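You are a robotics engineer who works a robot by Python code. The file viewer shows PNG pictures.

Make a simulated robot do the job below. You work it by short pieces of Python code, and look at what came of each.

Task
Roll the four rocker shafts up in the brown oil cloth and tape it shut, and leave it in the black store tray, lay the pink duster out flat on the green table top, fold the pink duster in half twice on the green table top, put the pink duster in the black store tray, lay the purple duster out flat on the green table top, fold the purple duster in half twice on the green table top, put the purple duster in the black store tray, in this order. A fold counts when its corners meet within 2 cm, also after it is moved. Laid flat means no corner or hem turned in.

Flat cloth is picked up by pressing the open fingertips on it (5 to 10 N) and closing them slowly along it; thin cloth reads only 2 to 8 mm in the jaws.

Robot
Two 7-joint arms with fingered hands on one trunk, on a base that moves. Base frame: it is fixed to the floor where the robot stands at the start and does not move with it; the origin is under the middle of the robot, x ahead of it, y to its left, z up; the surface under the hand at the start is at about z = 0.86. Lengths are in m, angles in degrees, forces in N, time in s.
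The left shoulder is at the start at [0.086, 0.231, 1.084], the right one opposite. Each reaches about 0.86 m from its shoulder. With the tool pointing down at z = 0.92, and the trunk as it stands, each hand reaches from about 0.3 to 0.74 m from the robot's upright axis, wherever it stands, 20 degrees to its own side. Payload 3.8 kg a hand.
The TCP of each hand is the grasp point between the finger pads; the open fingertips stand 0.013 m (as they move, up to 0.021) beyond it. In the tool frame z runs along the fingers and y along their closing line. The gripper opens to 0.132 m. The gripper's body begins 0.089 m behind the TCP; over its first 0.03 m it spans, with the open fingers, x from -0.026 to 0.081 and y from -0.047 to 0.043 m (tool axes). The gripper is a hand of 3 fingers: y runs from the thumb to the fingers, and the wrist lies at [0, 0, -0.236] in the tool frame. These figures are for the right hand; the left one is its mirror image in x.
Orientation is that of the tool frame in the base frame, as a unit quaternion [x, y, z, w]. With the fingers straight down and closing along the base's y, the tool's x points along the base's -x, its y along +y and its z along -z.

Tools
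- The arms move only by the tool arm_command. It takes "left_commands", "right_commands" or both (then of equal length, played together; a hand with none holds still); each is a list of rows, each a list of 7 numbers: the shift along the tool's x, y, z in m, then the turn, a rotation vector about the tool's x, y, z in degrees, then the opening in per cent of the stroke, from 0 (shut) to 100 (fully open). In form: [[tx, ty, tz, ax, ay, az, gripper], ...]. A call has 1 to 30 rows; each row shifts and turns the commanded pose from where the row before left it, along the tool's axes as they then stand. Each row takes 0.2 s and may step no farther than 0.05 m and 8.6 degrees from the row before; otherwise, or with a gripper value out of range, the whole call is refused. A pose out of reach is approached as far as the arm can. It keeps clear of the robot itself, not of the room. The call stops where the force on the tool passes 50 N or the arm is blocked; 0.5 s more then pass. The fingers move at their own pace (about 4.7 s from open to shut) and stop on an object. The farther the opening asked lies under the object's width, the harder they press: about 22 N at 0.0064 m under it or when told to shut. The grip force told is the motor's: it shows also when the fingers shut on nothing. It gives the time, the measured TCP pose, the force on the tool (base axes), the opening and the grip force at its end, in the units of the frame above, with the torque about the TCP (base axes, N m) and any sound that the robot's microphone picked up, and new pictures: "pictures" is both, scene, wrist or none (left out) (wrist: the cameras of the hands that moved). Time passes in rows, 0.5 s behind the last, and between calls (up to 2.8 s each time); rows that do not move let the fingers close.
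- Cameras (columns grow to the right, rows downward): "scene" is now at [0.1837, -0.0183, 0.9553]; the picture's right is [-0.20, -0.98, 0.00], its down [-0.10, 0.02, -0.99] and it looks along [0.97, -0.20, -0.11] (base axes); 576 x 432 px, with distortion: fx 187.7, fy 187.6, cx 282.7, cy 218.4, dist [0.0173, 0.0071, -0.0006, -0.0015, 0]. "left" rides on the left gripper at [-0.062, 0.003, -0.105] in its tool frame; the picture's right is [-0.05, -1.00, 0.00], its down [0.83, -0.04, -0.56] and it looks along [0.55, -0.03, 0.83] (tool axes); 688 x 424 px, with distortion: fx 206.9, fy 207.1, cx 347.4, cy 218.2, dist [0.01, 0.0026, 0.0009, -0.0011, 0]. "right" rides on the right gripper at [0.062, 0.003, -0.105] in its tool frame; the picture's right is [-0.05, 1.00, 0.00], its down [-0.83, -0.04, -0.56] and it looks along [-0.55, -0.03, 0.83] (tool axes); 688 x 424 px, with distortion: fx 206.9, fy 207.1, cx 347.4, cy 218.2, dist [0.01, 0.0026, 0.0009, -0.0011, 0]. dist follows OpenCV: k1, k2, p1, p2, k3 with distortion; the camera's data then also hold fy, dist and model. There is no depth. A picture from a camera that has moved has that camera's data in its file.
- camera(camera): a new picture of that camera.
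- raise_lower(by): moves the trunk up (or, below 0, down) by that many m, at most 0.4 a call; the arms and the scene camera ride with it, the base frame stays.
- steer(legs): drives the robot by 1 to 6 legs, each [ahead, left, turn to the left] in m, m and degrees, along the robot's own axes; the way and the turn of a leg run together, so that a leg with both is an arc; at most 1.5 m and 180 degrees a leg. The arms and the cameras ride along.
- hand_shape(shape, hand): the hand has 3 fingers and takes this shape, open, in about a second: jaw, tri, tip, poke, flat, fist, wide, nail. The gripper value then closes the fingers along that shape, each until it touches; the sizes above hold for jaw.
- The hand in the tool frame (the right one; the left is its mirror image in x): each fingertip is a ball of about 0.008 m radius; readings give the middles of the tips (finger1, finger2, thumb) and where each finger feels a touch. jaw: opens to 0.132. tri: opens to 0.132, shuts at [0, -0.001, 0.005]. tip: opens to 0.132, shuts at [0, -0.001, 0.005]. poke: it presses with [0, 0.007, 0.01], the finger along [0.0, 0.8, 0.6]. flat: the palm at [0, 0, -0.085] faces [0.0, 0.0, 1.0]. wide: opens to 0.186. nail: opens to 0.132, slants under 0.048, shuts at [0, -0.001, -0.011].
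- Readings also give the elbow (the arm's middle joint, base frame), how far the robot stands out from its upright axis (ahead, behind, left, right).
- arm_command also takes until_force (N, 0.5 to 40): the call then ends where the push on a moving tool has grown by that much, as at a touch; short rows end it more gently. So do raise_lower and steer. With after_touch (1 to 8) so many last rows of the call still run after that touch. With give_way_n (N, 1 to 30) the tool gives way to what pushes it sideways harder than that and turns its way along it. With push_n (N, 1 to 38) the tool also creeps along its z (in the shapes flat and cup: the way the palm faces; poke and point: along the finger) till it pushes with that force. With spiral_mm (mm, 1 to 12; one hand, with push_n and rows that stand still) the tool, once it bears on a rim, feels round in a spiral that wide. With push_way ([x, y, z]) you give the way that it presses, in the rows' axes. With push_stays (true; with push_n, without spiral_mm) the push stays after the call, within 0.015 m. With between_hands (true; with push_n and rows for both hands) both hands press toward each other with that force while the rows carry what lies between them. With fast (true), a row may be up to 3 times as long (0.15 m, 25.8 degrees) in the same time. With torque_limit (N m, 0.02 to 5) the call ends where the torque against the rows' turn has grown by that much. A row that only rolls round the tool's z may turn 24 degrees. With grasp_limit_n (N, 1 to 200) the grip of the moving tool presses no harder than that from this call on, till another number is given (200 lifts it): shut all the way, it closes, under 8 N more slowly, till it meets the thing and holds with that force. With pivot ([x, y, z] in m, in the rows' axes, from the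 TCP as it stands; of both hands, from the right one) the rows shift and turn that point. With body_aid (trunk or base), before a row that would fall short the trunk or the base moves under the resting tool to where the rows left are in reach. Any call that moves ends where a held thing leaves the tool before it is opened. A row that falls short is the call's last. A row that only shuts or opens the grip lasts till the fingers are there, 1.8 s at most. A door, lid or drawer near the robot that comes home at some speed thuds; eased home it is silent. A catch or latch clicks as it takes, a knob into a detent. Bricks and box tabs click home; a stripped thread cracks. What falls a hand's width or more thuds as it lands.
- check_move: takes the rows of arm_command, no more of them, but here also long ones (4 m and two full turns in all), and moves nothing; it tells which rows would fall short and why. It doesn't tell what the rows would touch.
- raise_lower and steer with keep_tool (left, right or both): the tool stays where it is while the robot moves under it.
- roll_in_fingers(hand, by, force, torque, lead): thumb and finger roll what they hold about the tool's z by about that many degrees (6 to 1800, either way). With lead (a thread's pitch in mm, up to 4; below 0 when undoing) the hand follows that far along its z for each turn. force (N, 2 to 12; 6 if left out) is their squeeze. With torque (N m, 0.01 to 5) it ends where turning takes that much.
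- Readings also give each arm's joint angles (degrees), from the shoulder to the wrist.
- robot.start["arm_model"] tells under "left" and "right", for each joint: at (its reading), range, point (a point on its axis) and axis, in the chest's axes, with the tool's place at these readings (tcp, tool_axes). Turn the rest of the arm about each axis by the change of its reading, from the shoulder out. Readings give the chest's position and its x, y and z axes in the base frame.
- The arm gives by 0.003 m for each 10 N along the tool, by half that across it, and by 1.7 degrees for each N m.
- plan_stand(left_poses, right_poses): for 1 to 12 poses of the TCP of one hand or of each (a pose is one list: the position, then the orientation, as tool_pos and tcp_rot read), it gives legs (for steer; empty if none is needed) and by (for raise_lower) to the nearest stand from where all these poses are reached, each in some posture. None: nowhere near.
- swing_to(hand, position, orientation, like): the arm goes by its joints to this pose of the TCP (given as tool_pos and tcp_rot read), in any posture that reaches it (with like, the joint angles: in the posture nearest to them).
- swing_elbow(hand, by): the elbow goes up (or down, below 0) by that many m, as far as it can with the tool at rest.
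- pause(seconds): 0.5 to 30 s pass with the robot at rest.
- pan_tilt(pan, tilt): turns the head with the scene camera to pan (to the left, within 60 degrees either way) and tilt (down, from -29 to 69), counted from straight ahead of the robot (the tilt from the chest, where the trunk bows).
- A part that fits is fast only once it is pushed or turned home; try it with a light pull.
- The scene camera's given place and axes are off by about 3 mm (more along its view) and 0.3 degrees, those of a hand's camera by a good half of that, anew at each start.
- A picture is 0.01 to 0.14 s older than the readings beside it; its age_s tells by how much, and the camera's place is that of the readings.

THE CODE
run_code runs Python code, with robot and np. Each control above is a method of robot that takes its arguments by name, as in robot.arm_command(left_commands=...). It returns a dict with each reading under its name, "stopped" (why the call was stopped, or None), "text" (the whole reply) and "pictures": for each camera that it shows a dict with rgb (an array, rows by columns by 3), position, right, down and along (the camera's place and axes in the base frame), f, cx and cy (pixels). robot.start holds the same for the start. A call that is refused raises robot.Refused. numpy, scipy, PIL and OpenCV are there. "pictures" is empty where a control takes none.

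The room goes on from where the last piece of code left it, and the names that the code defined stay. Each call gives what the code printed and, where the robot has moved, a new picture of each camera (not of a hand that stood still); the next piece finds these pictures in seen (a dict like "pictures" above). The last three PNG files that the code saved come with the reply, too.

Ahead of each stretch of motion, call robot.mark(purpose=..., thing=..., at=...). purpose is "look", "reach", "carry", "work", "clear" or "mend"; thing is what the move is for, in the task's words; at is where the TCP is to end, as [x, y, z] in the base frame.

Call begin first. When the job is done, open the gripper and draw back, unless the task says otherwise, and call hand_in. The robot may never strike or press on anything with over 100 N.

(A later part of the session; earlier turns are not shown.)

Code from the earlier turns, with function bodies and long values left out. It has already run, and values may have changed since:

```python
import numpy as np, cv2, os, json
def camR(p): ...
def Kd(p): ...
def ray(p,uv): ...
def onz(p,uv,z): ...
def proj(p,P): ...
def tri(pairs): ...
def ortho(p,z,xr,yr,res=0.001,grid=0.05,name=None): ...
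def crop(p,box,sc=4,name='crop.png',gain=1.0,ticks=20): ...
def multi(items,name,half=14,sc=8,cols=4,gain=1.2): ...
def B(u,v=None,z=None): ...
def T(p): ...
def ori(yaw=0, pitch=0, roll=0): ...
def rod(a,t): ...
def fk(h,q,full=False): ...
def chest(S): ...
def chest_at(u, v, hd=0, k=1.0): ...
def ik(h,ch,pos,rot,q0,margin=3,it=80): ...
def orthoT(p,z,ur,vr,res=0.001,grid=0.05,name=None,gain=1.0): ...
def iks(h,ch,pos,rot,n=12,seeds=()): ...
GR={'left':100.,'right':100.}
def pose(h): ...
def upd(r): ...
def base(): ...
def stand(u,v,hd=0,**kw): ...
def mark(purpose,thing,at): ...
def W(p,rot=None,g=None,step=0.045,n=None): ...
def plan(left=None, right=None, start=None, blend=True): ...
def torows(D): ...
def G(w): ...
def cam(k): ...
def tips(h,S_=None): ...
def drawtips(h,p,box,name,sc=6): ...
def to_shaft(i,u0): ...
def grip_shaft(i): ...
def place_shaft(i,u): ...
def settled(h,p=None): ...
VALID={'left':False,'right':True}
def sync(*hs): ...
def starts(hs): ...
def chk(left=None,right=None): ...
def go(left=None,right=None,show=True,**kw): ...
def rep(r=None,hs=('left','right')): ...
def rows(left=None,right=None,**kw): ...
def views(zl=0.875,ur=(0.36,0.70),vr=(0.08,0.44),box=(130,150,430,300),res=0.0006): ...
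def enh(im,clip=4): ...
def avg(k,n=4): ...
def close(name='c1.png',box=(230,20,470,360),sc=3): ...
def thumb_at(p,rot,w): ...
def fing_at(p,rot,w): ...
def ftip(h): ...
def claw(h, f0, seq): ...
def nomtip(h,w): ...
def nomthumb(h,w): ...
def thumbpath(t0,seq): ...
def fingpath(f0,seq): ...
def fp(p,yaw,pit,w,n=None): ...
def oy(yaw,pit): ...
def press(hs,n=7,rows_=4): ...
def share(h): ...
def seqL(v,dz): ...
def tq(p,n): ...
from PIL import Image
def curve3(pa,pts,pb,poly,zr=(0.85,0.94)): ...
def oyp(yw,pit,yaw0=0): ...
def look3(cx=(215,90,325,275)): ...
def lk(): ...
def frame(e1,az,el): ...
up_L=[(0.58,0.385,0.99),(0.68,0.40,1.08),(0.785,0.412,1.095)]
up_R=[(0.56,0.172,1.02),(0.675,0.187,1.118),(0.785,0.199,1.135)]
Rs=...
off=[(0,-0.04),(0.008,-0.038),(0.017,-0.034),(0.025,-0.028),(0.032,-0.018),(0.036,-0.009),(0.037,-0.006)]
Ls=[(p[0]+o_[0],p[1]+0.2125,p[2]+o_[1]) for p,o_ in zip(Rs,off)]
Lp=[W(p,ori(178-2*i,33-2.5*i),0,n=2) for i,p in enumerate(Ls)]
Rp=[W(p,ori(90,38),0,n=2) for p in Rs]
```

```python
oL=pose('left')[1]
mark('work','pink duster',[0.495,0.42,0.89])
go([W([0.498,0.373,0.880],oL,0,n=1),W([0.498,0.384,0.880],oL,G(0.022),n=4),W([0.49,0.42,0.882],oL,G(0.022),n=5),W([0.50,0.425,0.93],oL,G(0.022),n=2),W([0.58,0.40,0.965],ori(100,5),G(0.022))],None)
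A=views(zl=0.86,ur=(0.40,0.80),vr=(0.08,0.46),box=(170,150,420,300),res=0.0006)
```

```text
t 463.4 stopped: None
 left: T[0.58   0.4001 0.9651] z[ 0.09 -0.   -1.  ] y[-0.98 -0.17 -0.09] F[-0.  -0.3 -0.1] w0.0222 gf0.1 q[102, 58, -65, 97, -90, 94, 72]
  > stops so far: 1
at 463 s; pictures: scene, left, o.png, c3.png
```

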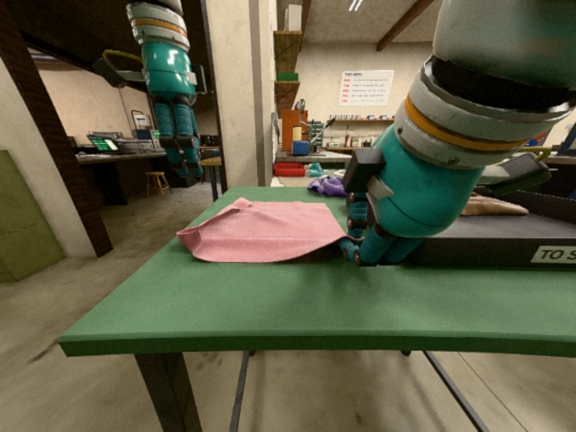

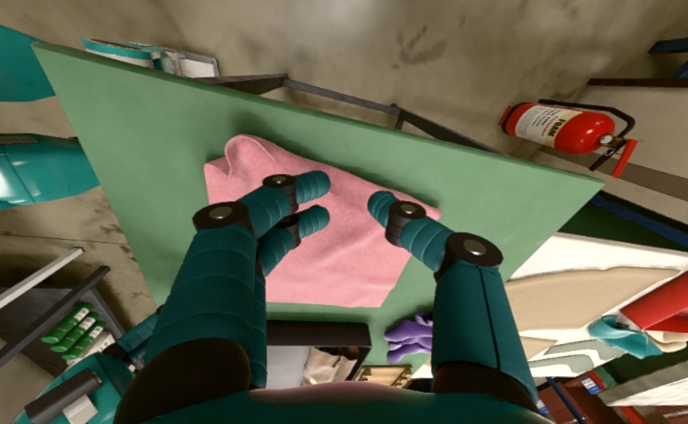

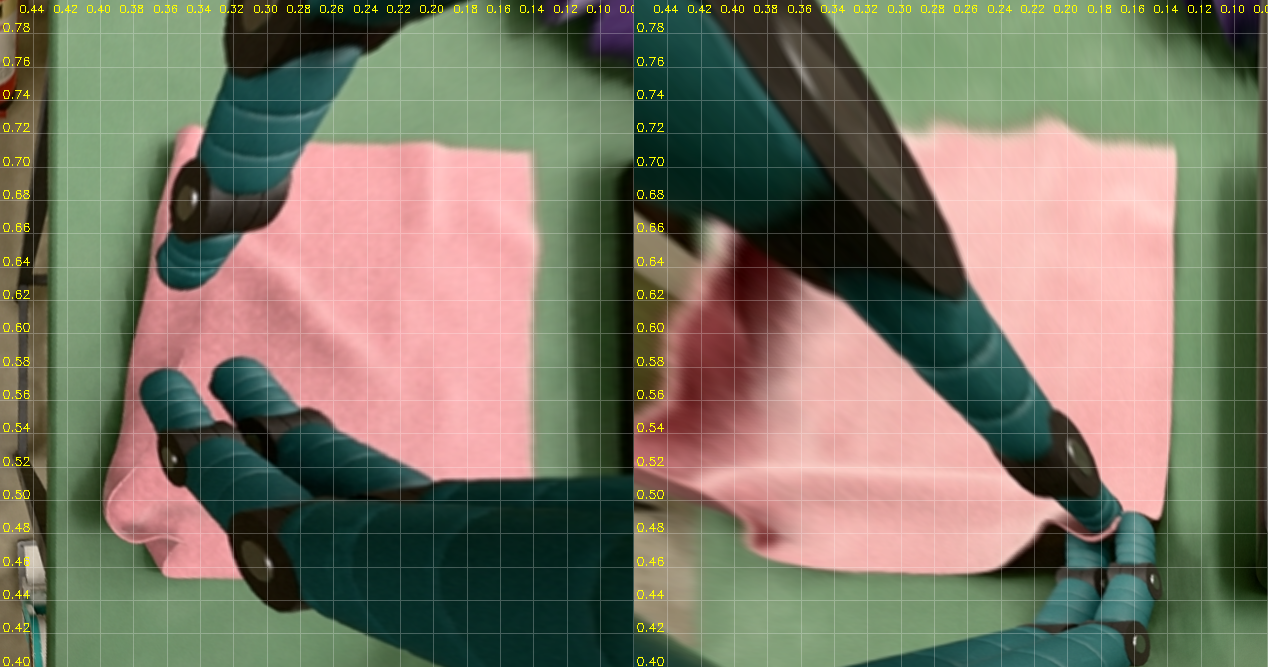

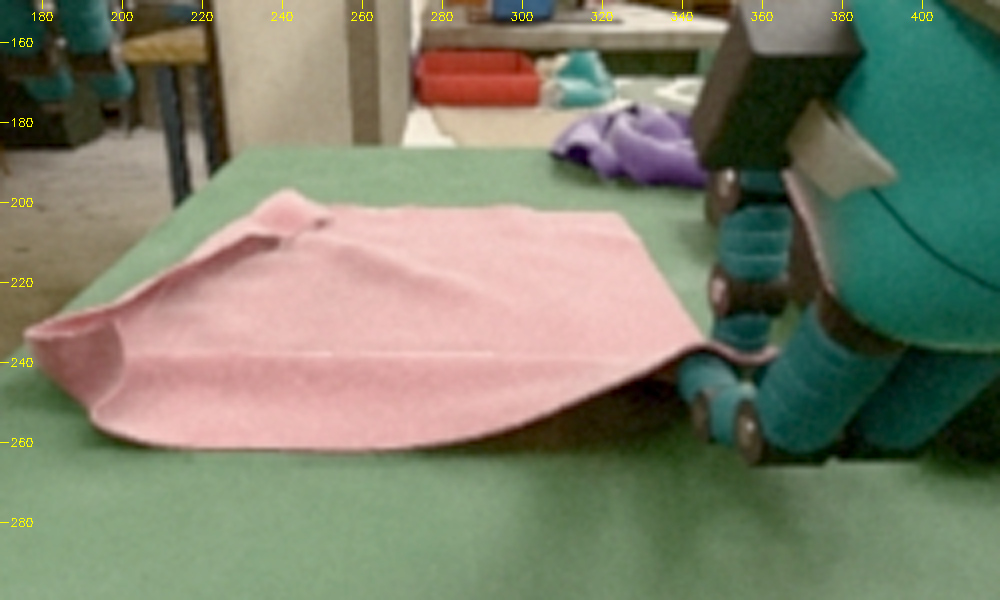

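```python
a=avg('left',6);c=avg('scene',6);b=avg('right',4)
Image.fromarray(np.hstack([enh(crop(a,(195,120,305,215),8,None,0.8,10),4),enh(crop(a,(360,165,455,260),8,None,0.8,10),4)])).save('c1.png')
Image.fromarray(enh(crop(c,(165,190,275,270),12,None,0.8,10),4)).save('c2.png')
for l,s_ in [((243,135),(176,234)),((228,173),(198,228)),((213,165),(198,228)),((204,166),(205,260)),((440,213),(241,197))]:
    X,e=tri([(a,l),(c,s_)]);print(l,s_,T(X).round(4),e)
```

```text
(243, 135) (176, 234) [0.4966 0.4056 0.8802] [0.003, 0.003]
(228, 173) (198, 228) [0.4886 0.3718 0.8923] [0.0004, 0.0004]
(213, 165) (198, 228) [0.4804 0.3732 0.8942] [0.0052, 0.0052]
(204, 166) (205, 260) [0.4555 0.3568 0.8597] [0.0026, 0.0026]
(440, 213) (241, 197) [0.7111 0.3565 0.876 ] [0.0008, 0.0008]
at 463 s; pictures: c1.png, c2.png
```

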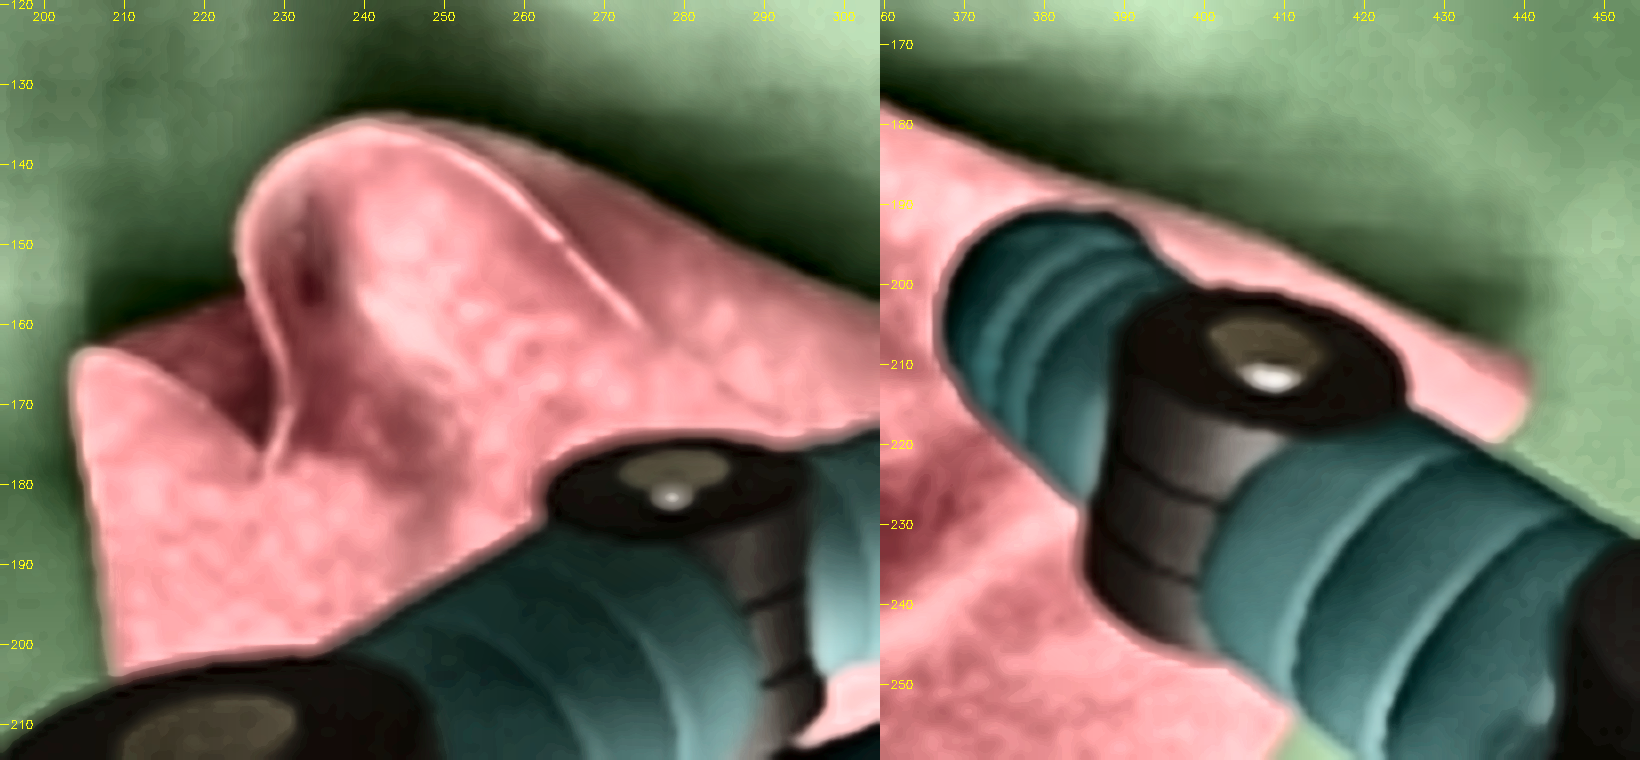

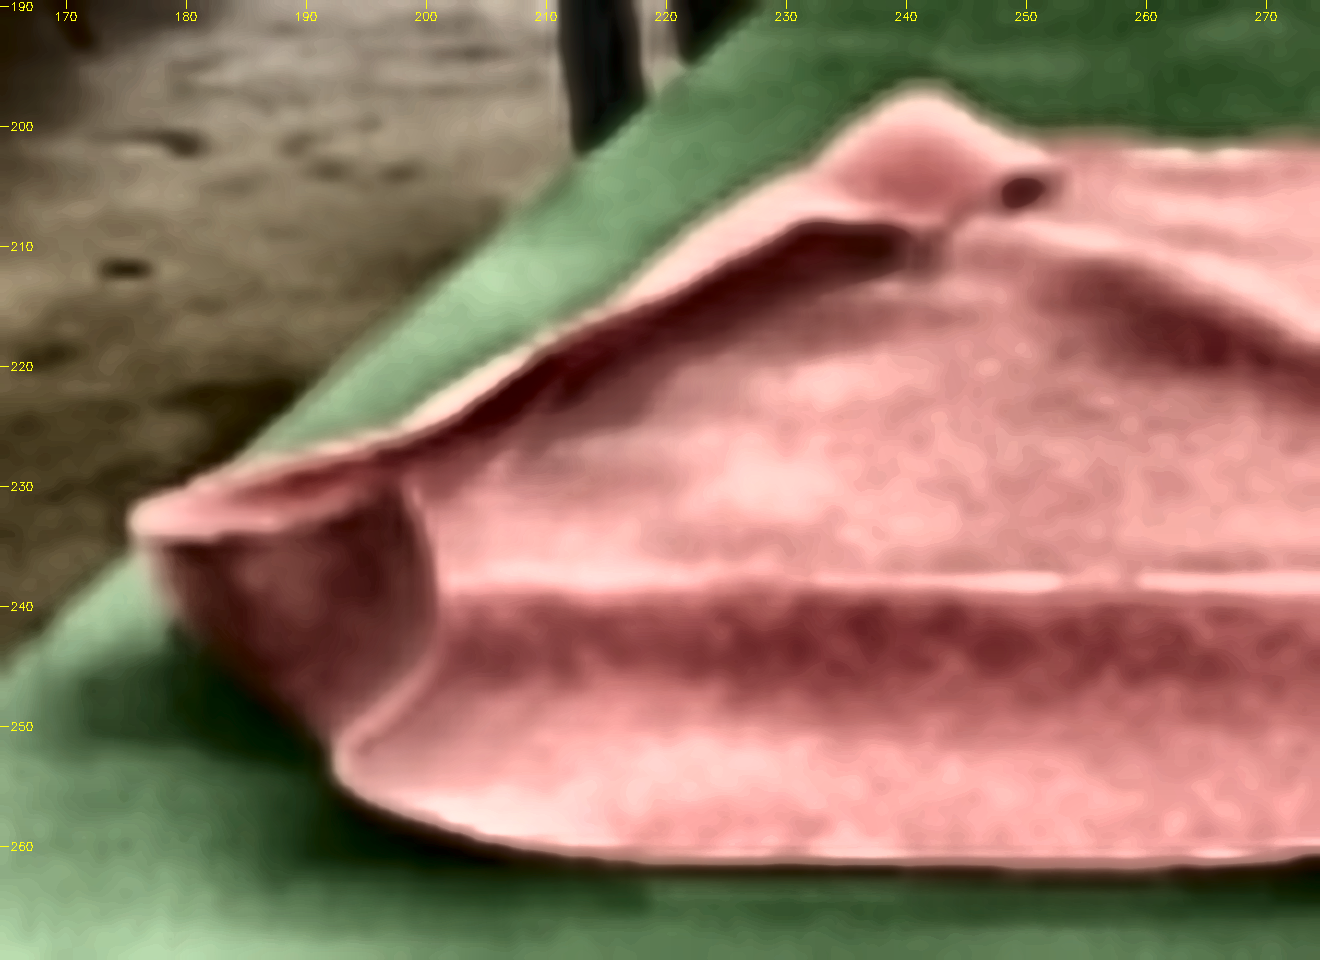

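```python
oL=ori(0,0);wl=0.09
def th(p,o=None,n=None,step=0.045,w=None): 
    o=o or oL;w=w or wl;return W(thumb_at(p,o,w),o,G(w),n=n,step=step)
Rp=[W([0.458,0.157,0.897],ori(90,33),G(0.02),n=3),W([0.44,0.15,0.90],ori(90,22),G(0.03),n=3),W([0.46,0.16,0.935],ori(90,12),G(0.12),n=2),W([0.59,0.245,0.91],ori(90,0),G(0.12),n=8),W([0.59,0.245,0.881],ori(90,0),G(0.12),n=3)]
Lp=[W([0.575,0.405,0.96],ori(77,3),G(wl),n=3),W([0.565,0.405,0.955],ori(54,2),G(wl),n=3),W([0.555,0.405,0.95],ori(39,1),G(wl),n=2),th([0.525,0.345,0.91],n=8),th([0.522,0.345,0.885],n=3)]
if chk(Lp,Rp):
    mark('reach','pink duster',[0.59,0.245,0.876])
    go(Lp,Rp)
    rows(right=[[0,0,0,0,0,0,GR['right']]]*5,push_n=5);print(share('right'))
    A=views(zl=0.86,ur=(0.40,0.80),vr=(0.08,0.46),box=(150,150,400,300),res=0.0006)
```

```text
19 ['every row is in reach']
t 467.5 stopped: None
 left: T[0.522  0.3989 0.8882] z[ 0.01  0.   -1.  ] y[-0.  1.  0.] F[-0.  -0.5  0.3] w0.0884 gf0.0 q[93, 59, -67, 107, -92, 90, -20]
 right: T[0.5909 0.2446 0.8798] z[ 0. -0. -1.] y[-1. -0. -0.] F[ 0.4 -0.3  0. ] w0.1191 gf0.1 q[125, 31, -109, 75, 117, -66, -121]
  > stops so far: 1
t 468.7 stopped: None
 right: T[0.5911 0.2448 0.8746] z[-0. -0. -1.] y[-1. -0.  0.] F[ 0.7 -1.   6.3] w0.1191 gf0.0 q[124, 31, -109, 74, 117, -66, -121]
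  > stops so far: 1
(0.0387, -0.0134, 6.3)
at 469 s; pictures: scene, right, left, o.png, c3.png
```

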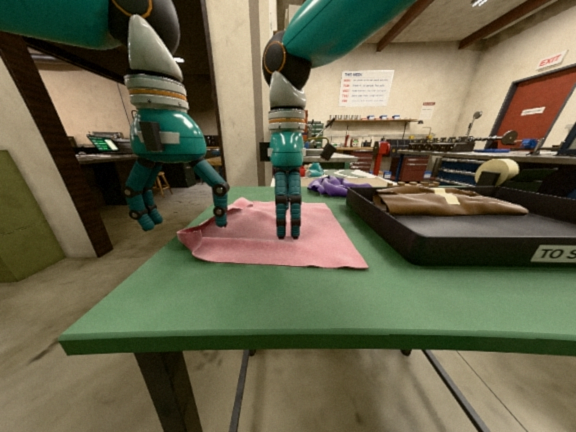

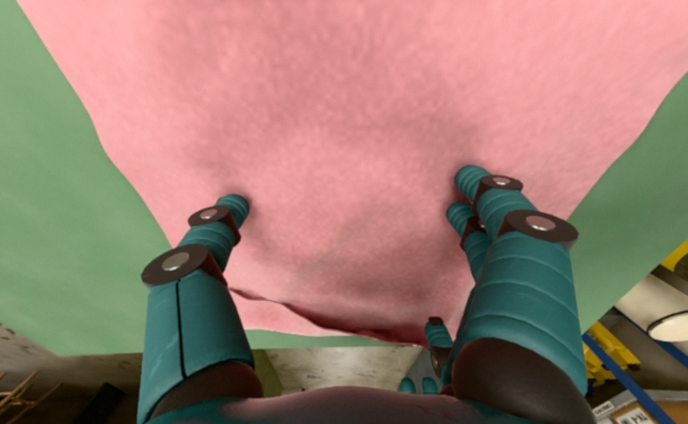

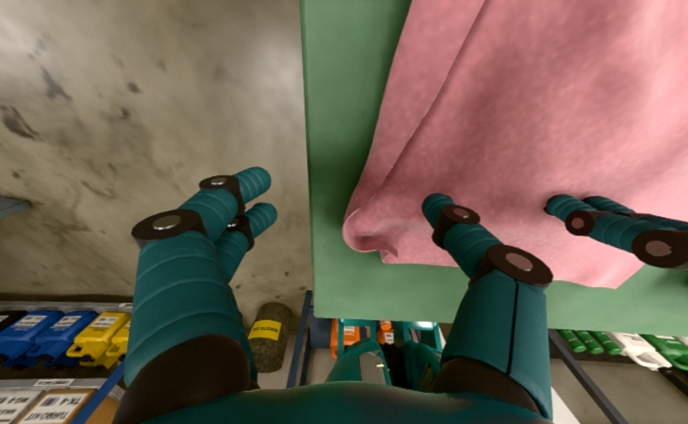

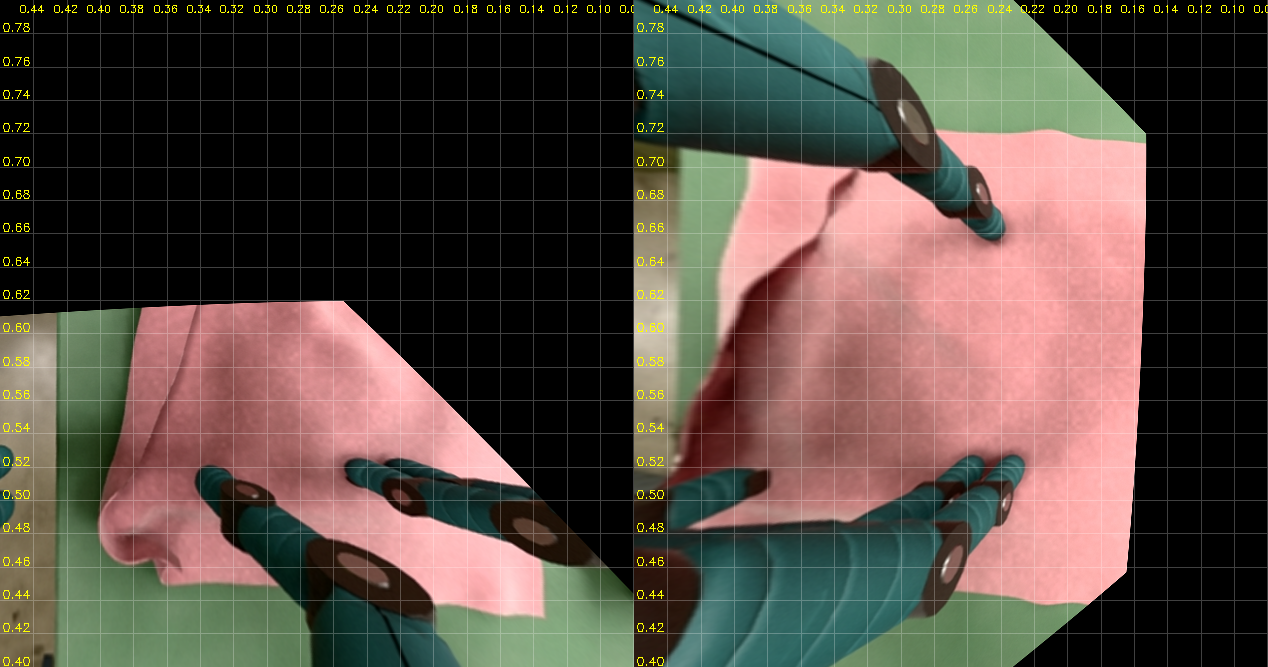

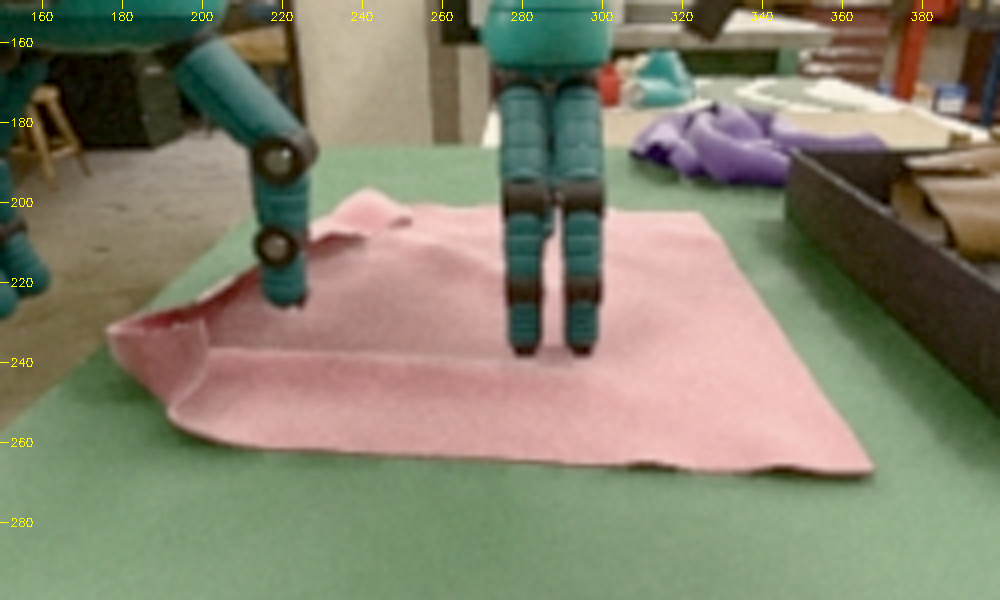

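```python
mark('work','pink duster',[0.45,0.465,0.875])
VALID['left']=True
go([th([0.518,0.347,0.8705],n=2),th([0.497,0.372,0.8705],n=4),th([0.465,0.40,0.8695],n=5),th([0.448,0.412,0.869],n=3)],None)
A=views(zl=0.86,ur=(0.40,0.80),vr=(0.08,0.46),box=(150,150,400,300),res=0.0006)
```

```text
t 472.1 stopped: None
 left: T[0.4477 0.4656 0.8721] z[ 0.01  0.   -1.  ] y[-0.01  1.    0.  ] F[ 0.1 -0.1  0.2] w0.0884 gf0.1 q[86, 75, -67, 126, -93, 84, -18]
  > stops so far: 1
at 472 s; pictures: scene, left, o.png, c3.png
```

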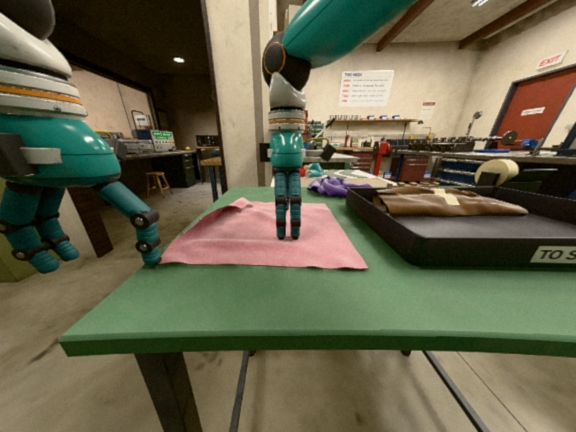

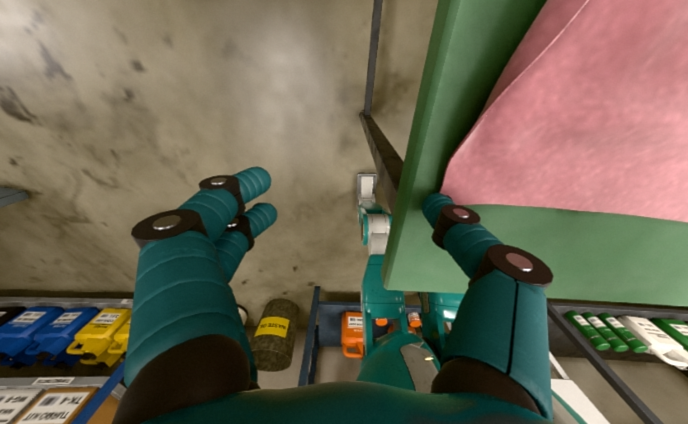

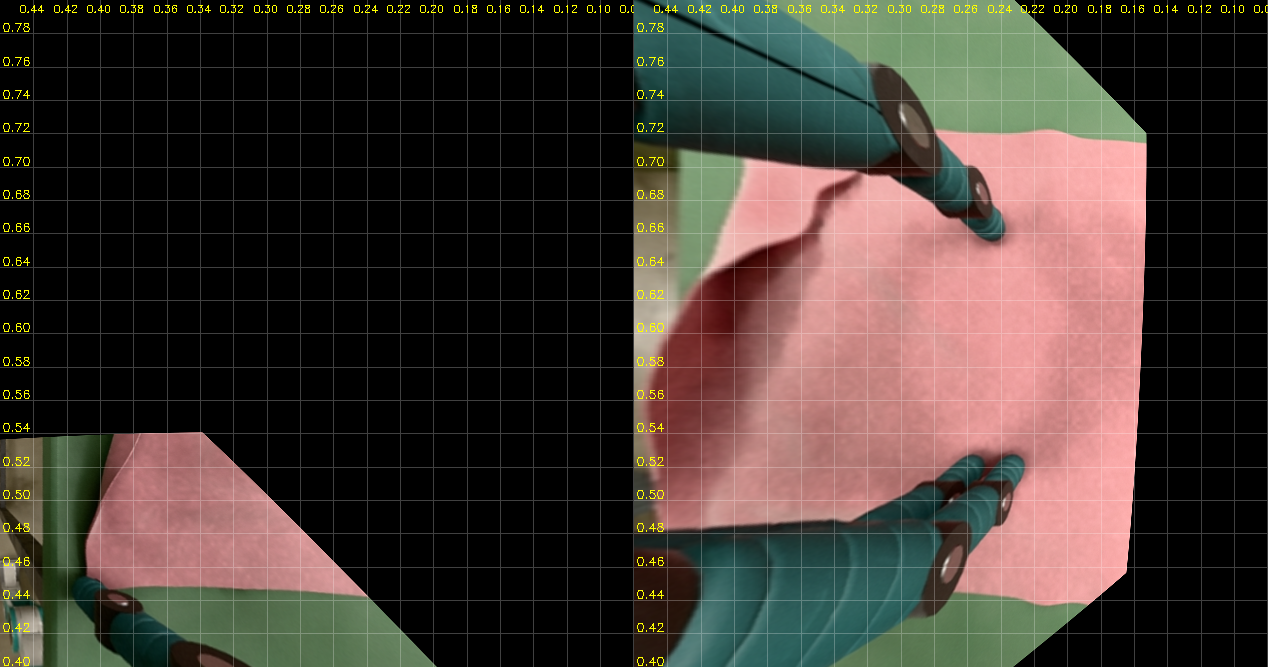

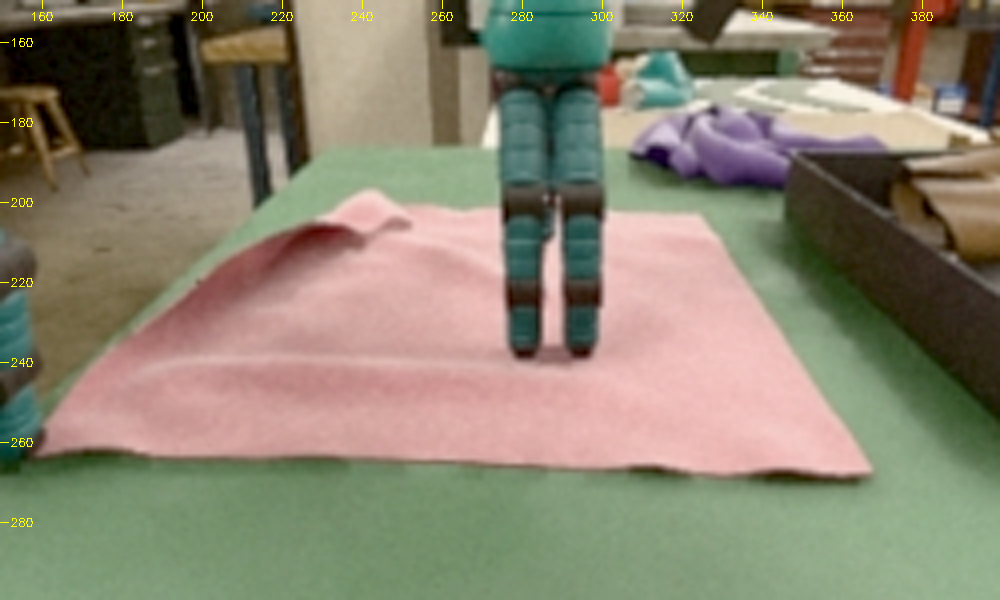

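```python
mark('work','pink duster',[0.72,0.45,0.875])
Lp=[th([0.455,0.405,0.876],n=1),th([0.49,0.385,0.8725],n=2),th([0.56,0.38,0.871],n=7),th([0.63,0.38,0.871],n=7)]
if chk(Lp+[th([0.73,0.41,0.871])],None):
    go(Lp,None)
    A=views(zl=0.86,ur=(0.40,0.80),vr=(0.08,0.46),box=(150,150,400,300),res=0.0006)
```

```text
20 ['every row is in reach']
t 476.0 stopped: None
 left: T[0.63   0.4338 0.8751] z[ 0.01  0.   -1.  ] y[0. 1. 0.] F[-0.3 -0.2  0.1] w0.0884 gf0.0 q[94, 52, -68, 79, -94, 89, -43]
  > stops so far: 1
at 476 s; pictures: scene, left, o.png, c3.png
```

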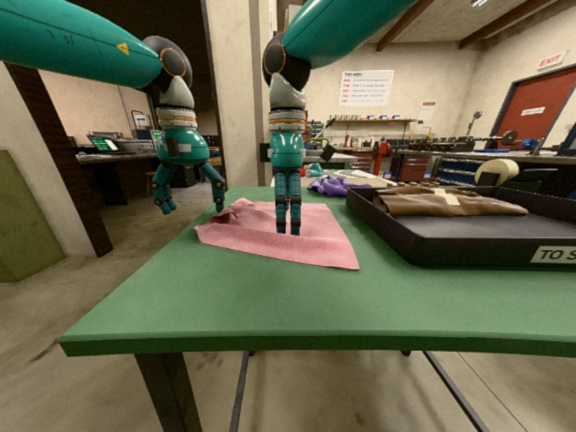

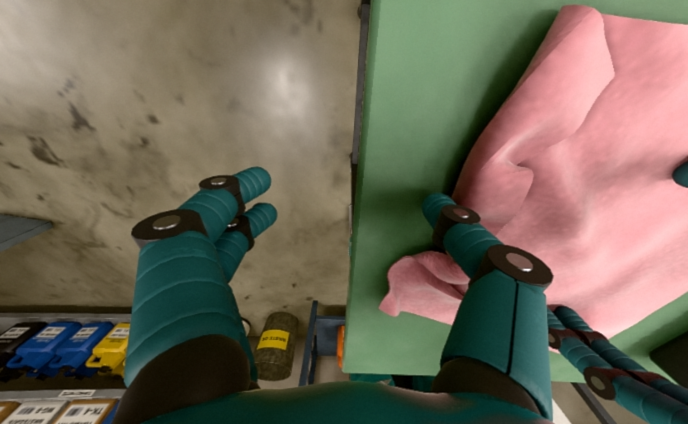

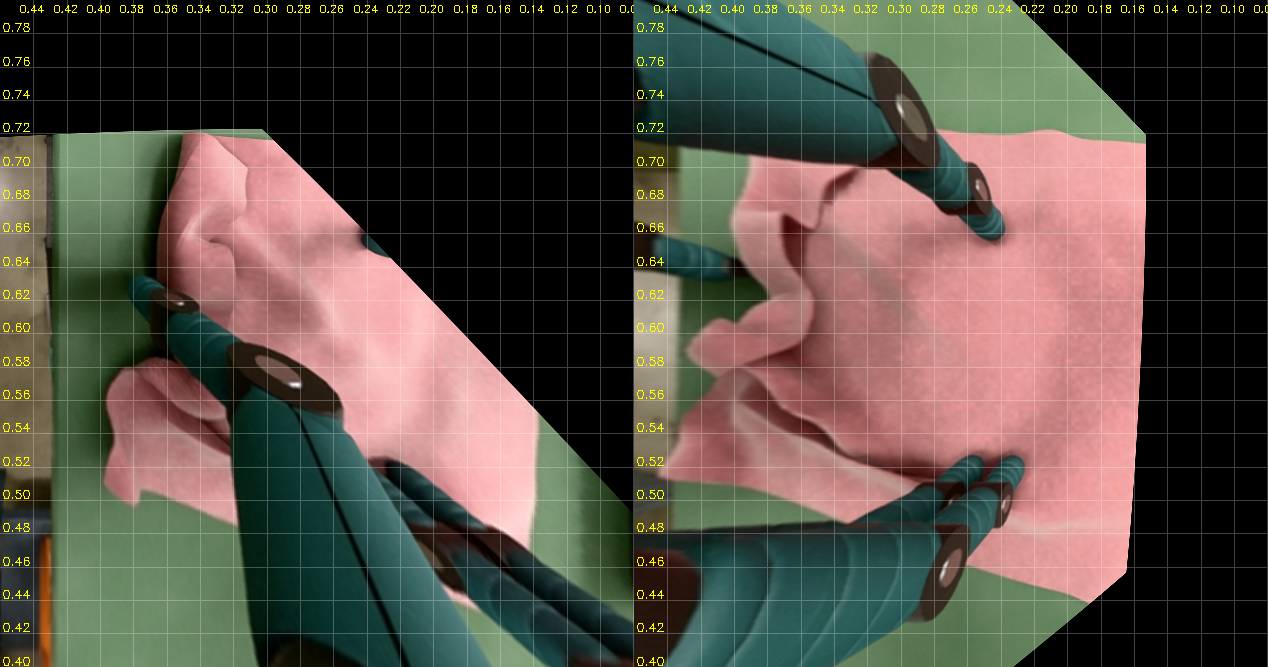

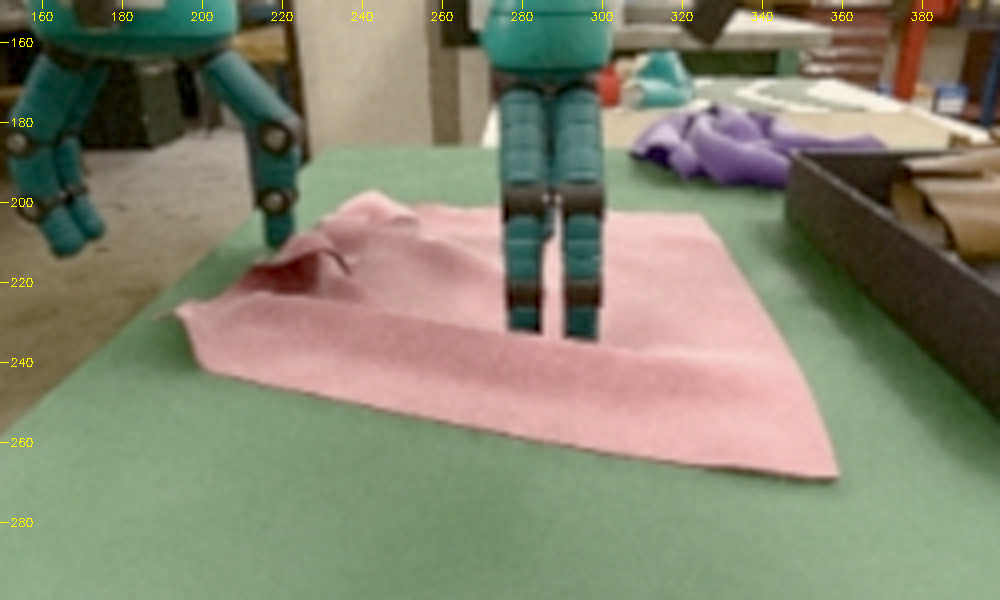

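```python
mark('mend','pink duster',[0.718,0.475,0.875])
Lp=[th([0.632,0.387,0.897],n=1),th([0.682,0.29,0.897],n=3),th([0.684,0.288,0.8695],n=2),th([0.70,0.355,0.8695],n=7),th([0.714,0.405,0.869],n=6),th([0.722,0.428,0.869],n=3)]
if chk(Lp,None):
    go(Lp,None)
    A=views(zl=0.86,ur=(0.40,0.80),vr=(0.08,0.46),box=(150,150,400,300),res=0.0006)
```

```text
22 ['every row is in reach']
t 480.8 stopped: None
 left: T[0.7214 0.4823 0.8732] z[ 0. -0. -1.] y[ 0.  1. -0.] F[-0.1 -0.2  0. ] w0.0884 gf0.0 q[100, 39, -69, 38, -93, 88, -70]
  > stops so far: 1
at 481 s; pictures: scene, left, o.png, c3.png
```

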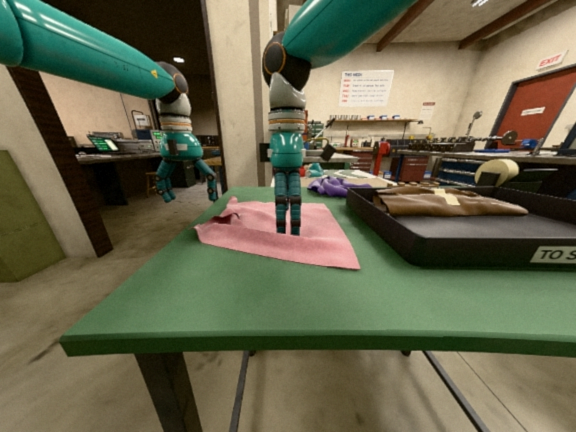

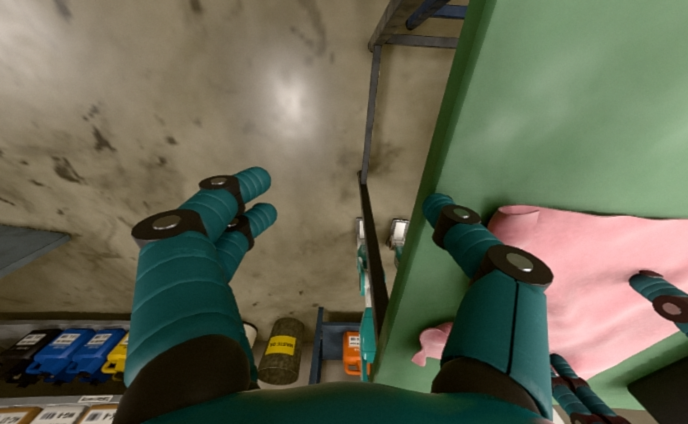

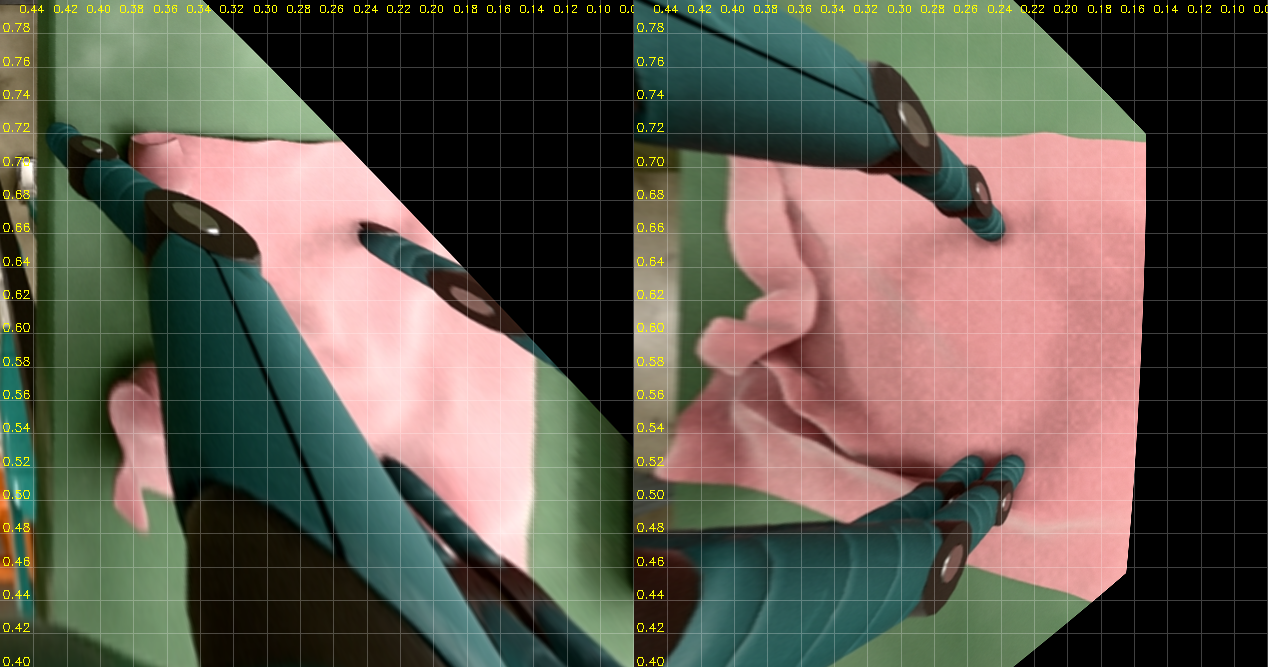

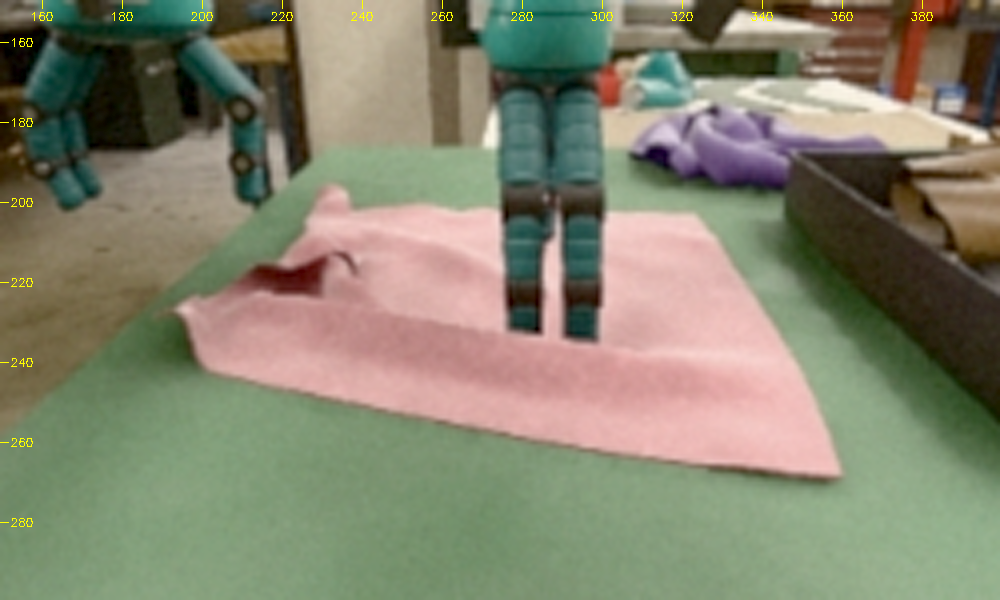

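```python
mark('mend','pink duster',[0.445,0.47,0.875])
Lp=[th([0.715,0.425,0.90],n=1),th([0.625,0.305,0.90],n=4),th([0.622,0.30,0.8695],n=2),th([0.622,0.43,0.869],n=12)]
go(Lp,None,show=False);c1=cam('scene');b1=cam('right')
Lp=[th([0.615,0.428,0.903],n=1),th([0.565,0.315,0.90],n=4),th([0.56,0.312,0.871],n=2),th([0.50,0.37,0.8695],n=8),th([0.44,0.42,0.869],n=8)]
go(Lp,None)
A=views(zl=0.86,ur=(0.40,0.80),vr=(0.08,0.46),box=(150,150,400,300),res=0.0006);crop(c1,(150,180,300,280),6,'c1.png',1.0,20)
```

```text
t 490.0 stopped: None
 left: T[0.44   0.4736 0.8725] z[ 0. -0. -1.] y[-0.  1. -0.] F[ 0.1  0.1 -0.2] w0.0884 gf0.0 q[86, 77, -67, 128, -92, 83, -19]
  > stops so far: 1
at 490 s; pictures: scene, left, o.png, c3.png, c1.png
```

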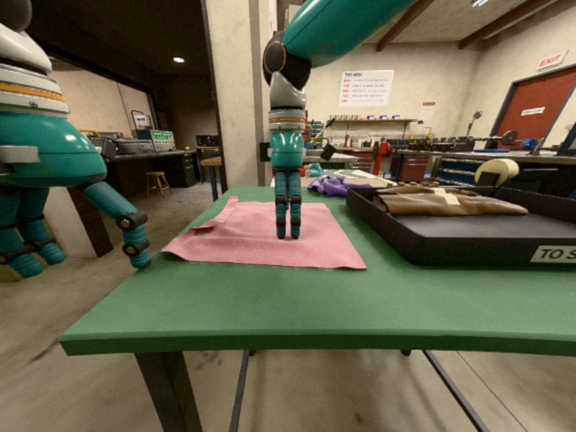

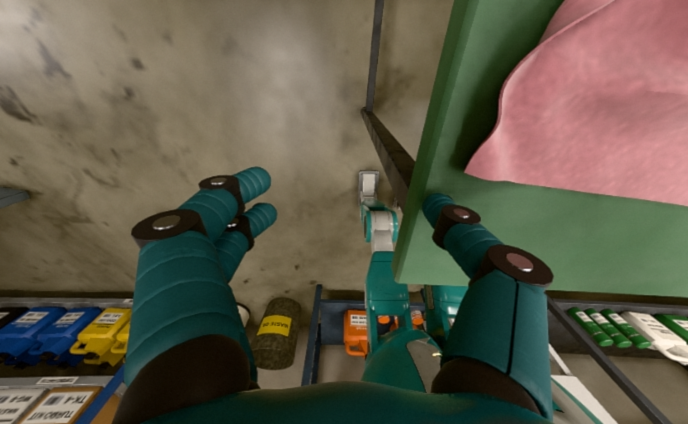

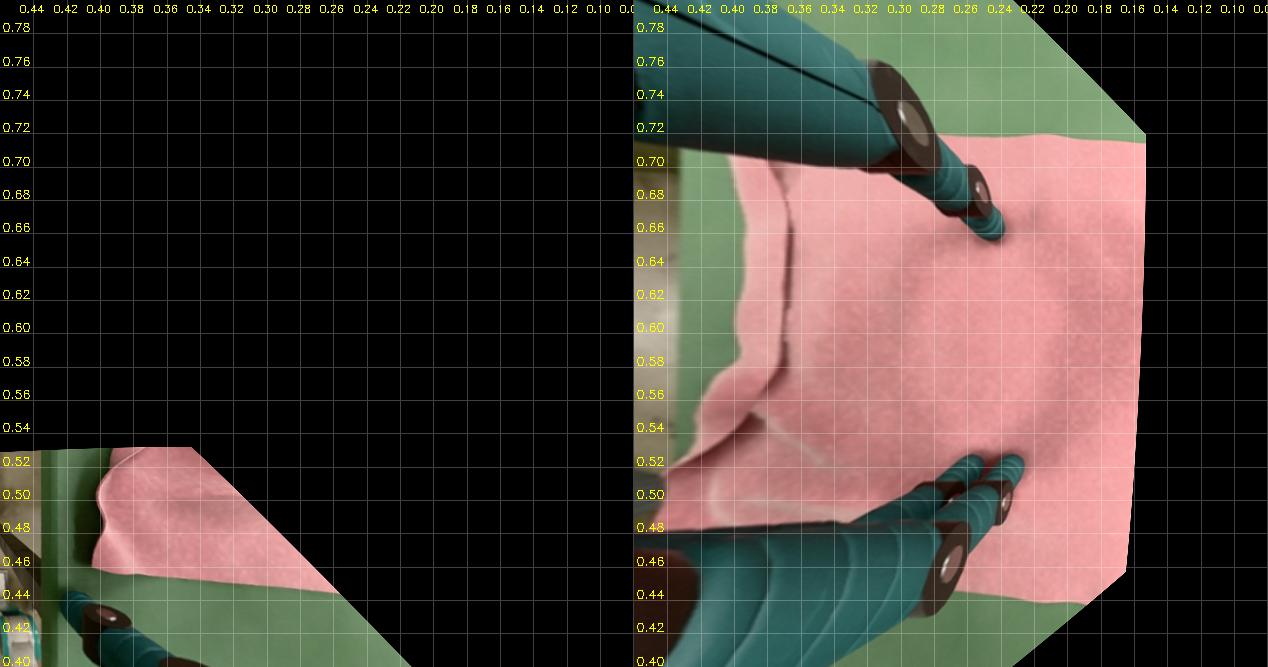

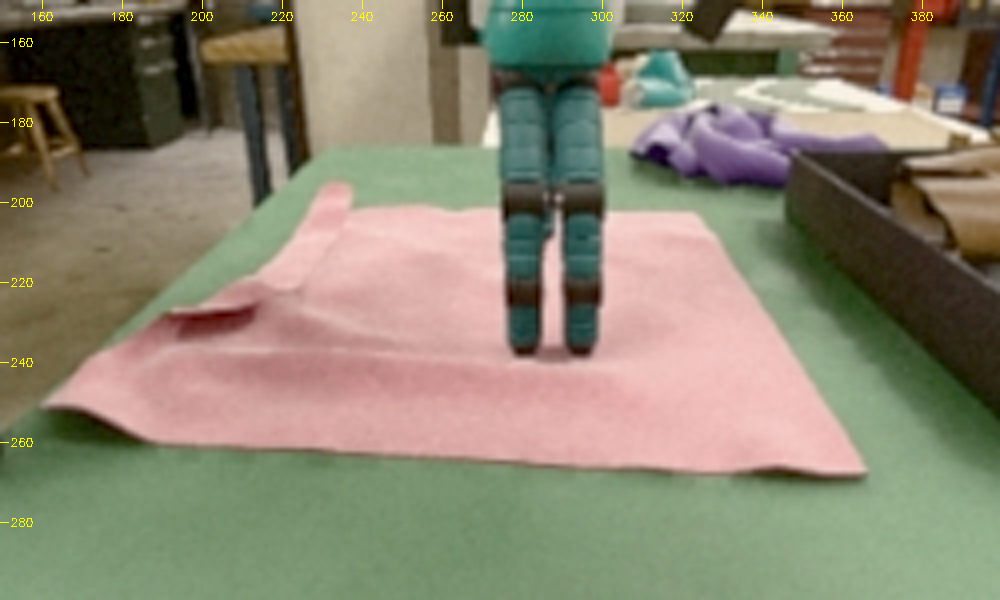

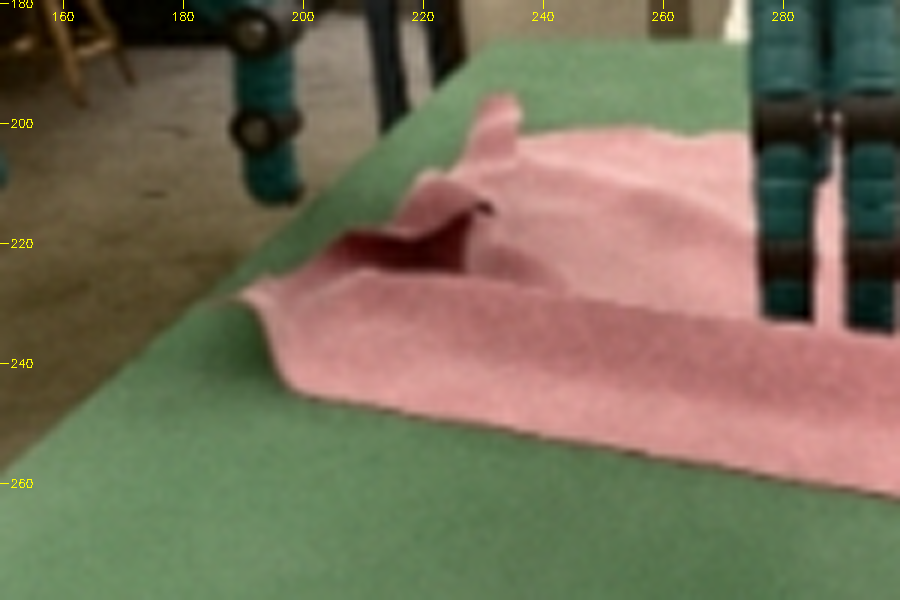

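```python
mark('mend','pink duster',[0.645,0.362,0.90])
Lp=[W([0.47,0.465,0.905],ori(10,0),G(0.10),n=2),W([0.645,0.37,0.915],ori(90,0),G(0.10))]
if chk(Lp,None):
    go(Lp,None)
    a=avg('left',4);b=avg('right',4);c=avg('scene',4)
    Image.fromarray(np.hstack([enh(orthoT(a,0.863,(0.43,0.75),(0.28,0.46),0.0004,0.02),3),enh(orthoT(b,0.866,(0.43,0.75),(0.28,0.46),0.0004,0.02),3)])).save('o.png')
    Image.fromarray(enh(crop(a,(130,60,560,260),4,None,0.9,20),3)).save('c1.png')
```

```text
12 ['every row is in reach']
t 493.0 stopped: None
 left: T[0.6453 0.3706 0.9149] z[ 0. -0. -1.] y[-1.  0. -0.] F[-0.1 -0.2  0.3] w0.0992 gf0.1 q[102, 43, -70, 70, -91, 92, 49]
  > stops so far: 1
at 493 s; pictures: scene, left, o.png, c1.png
```

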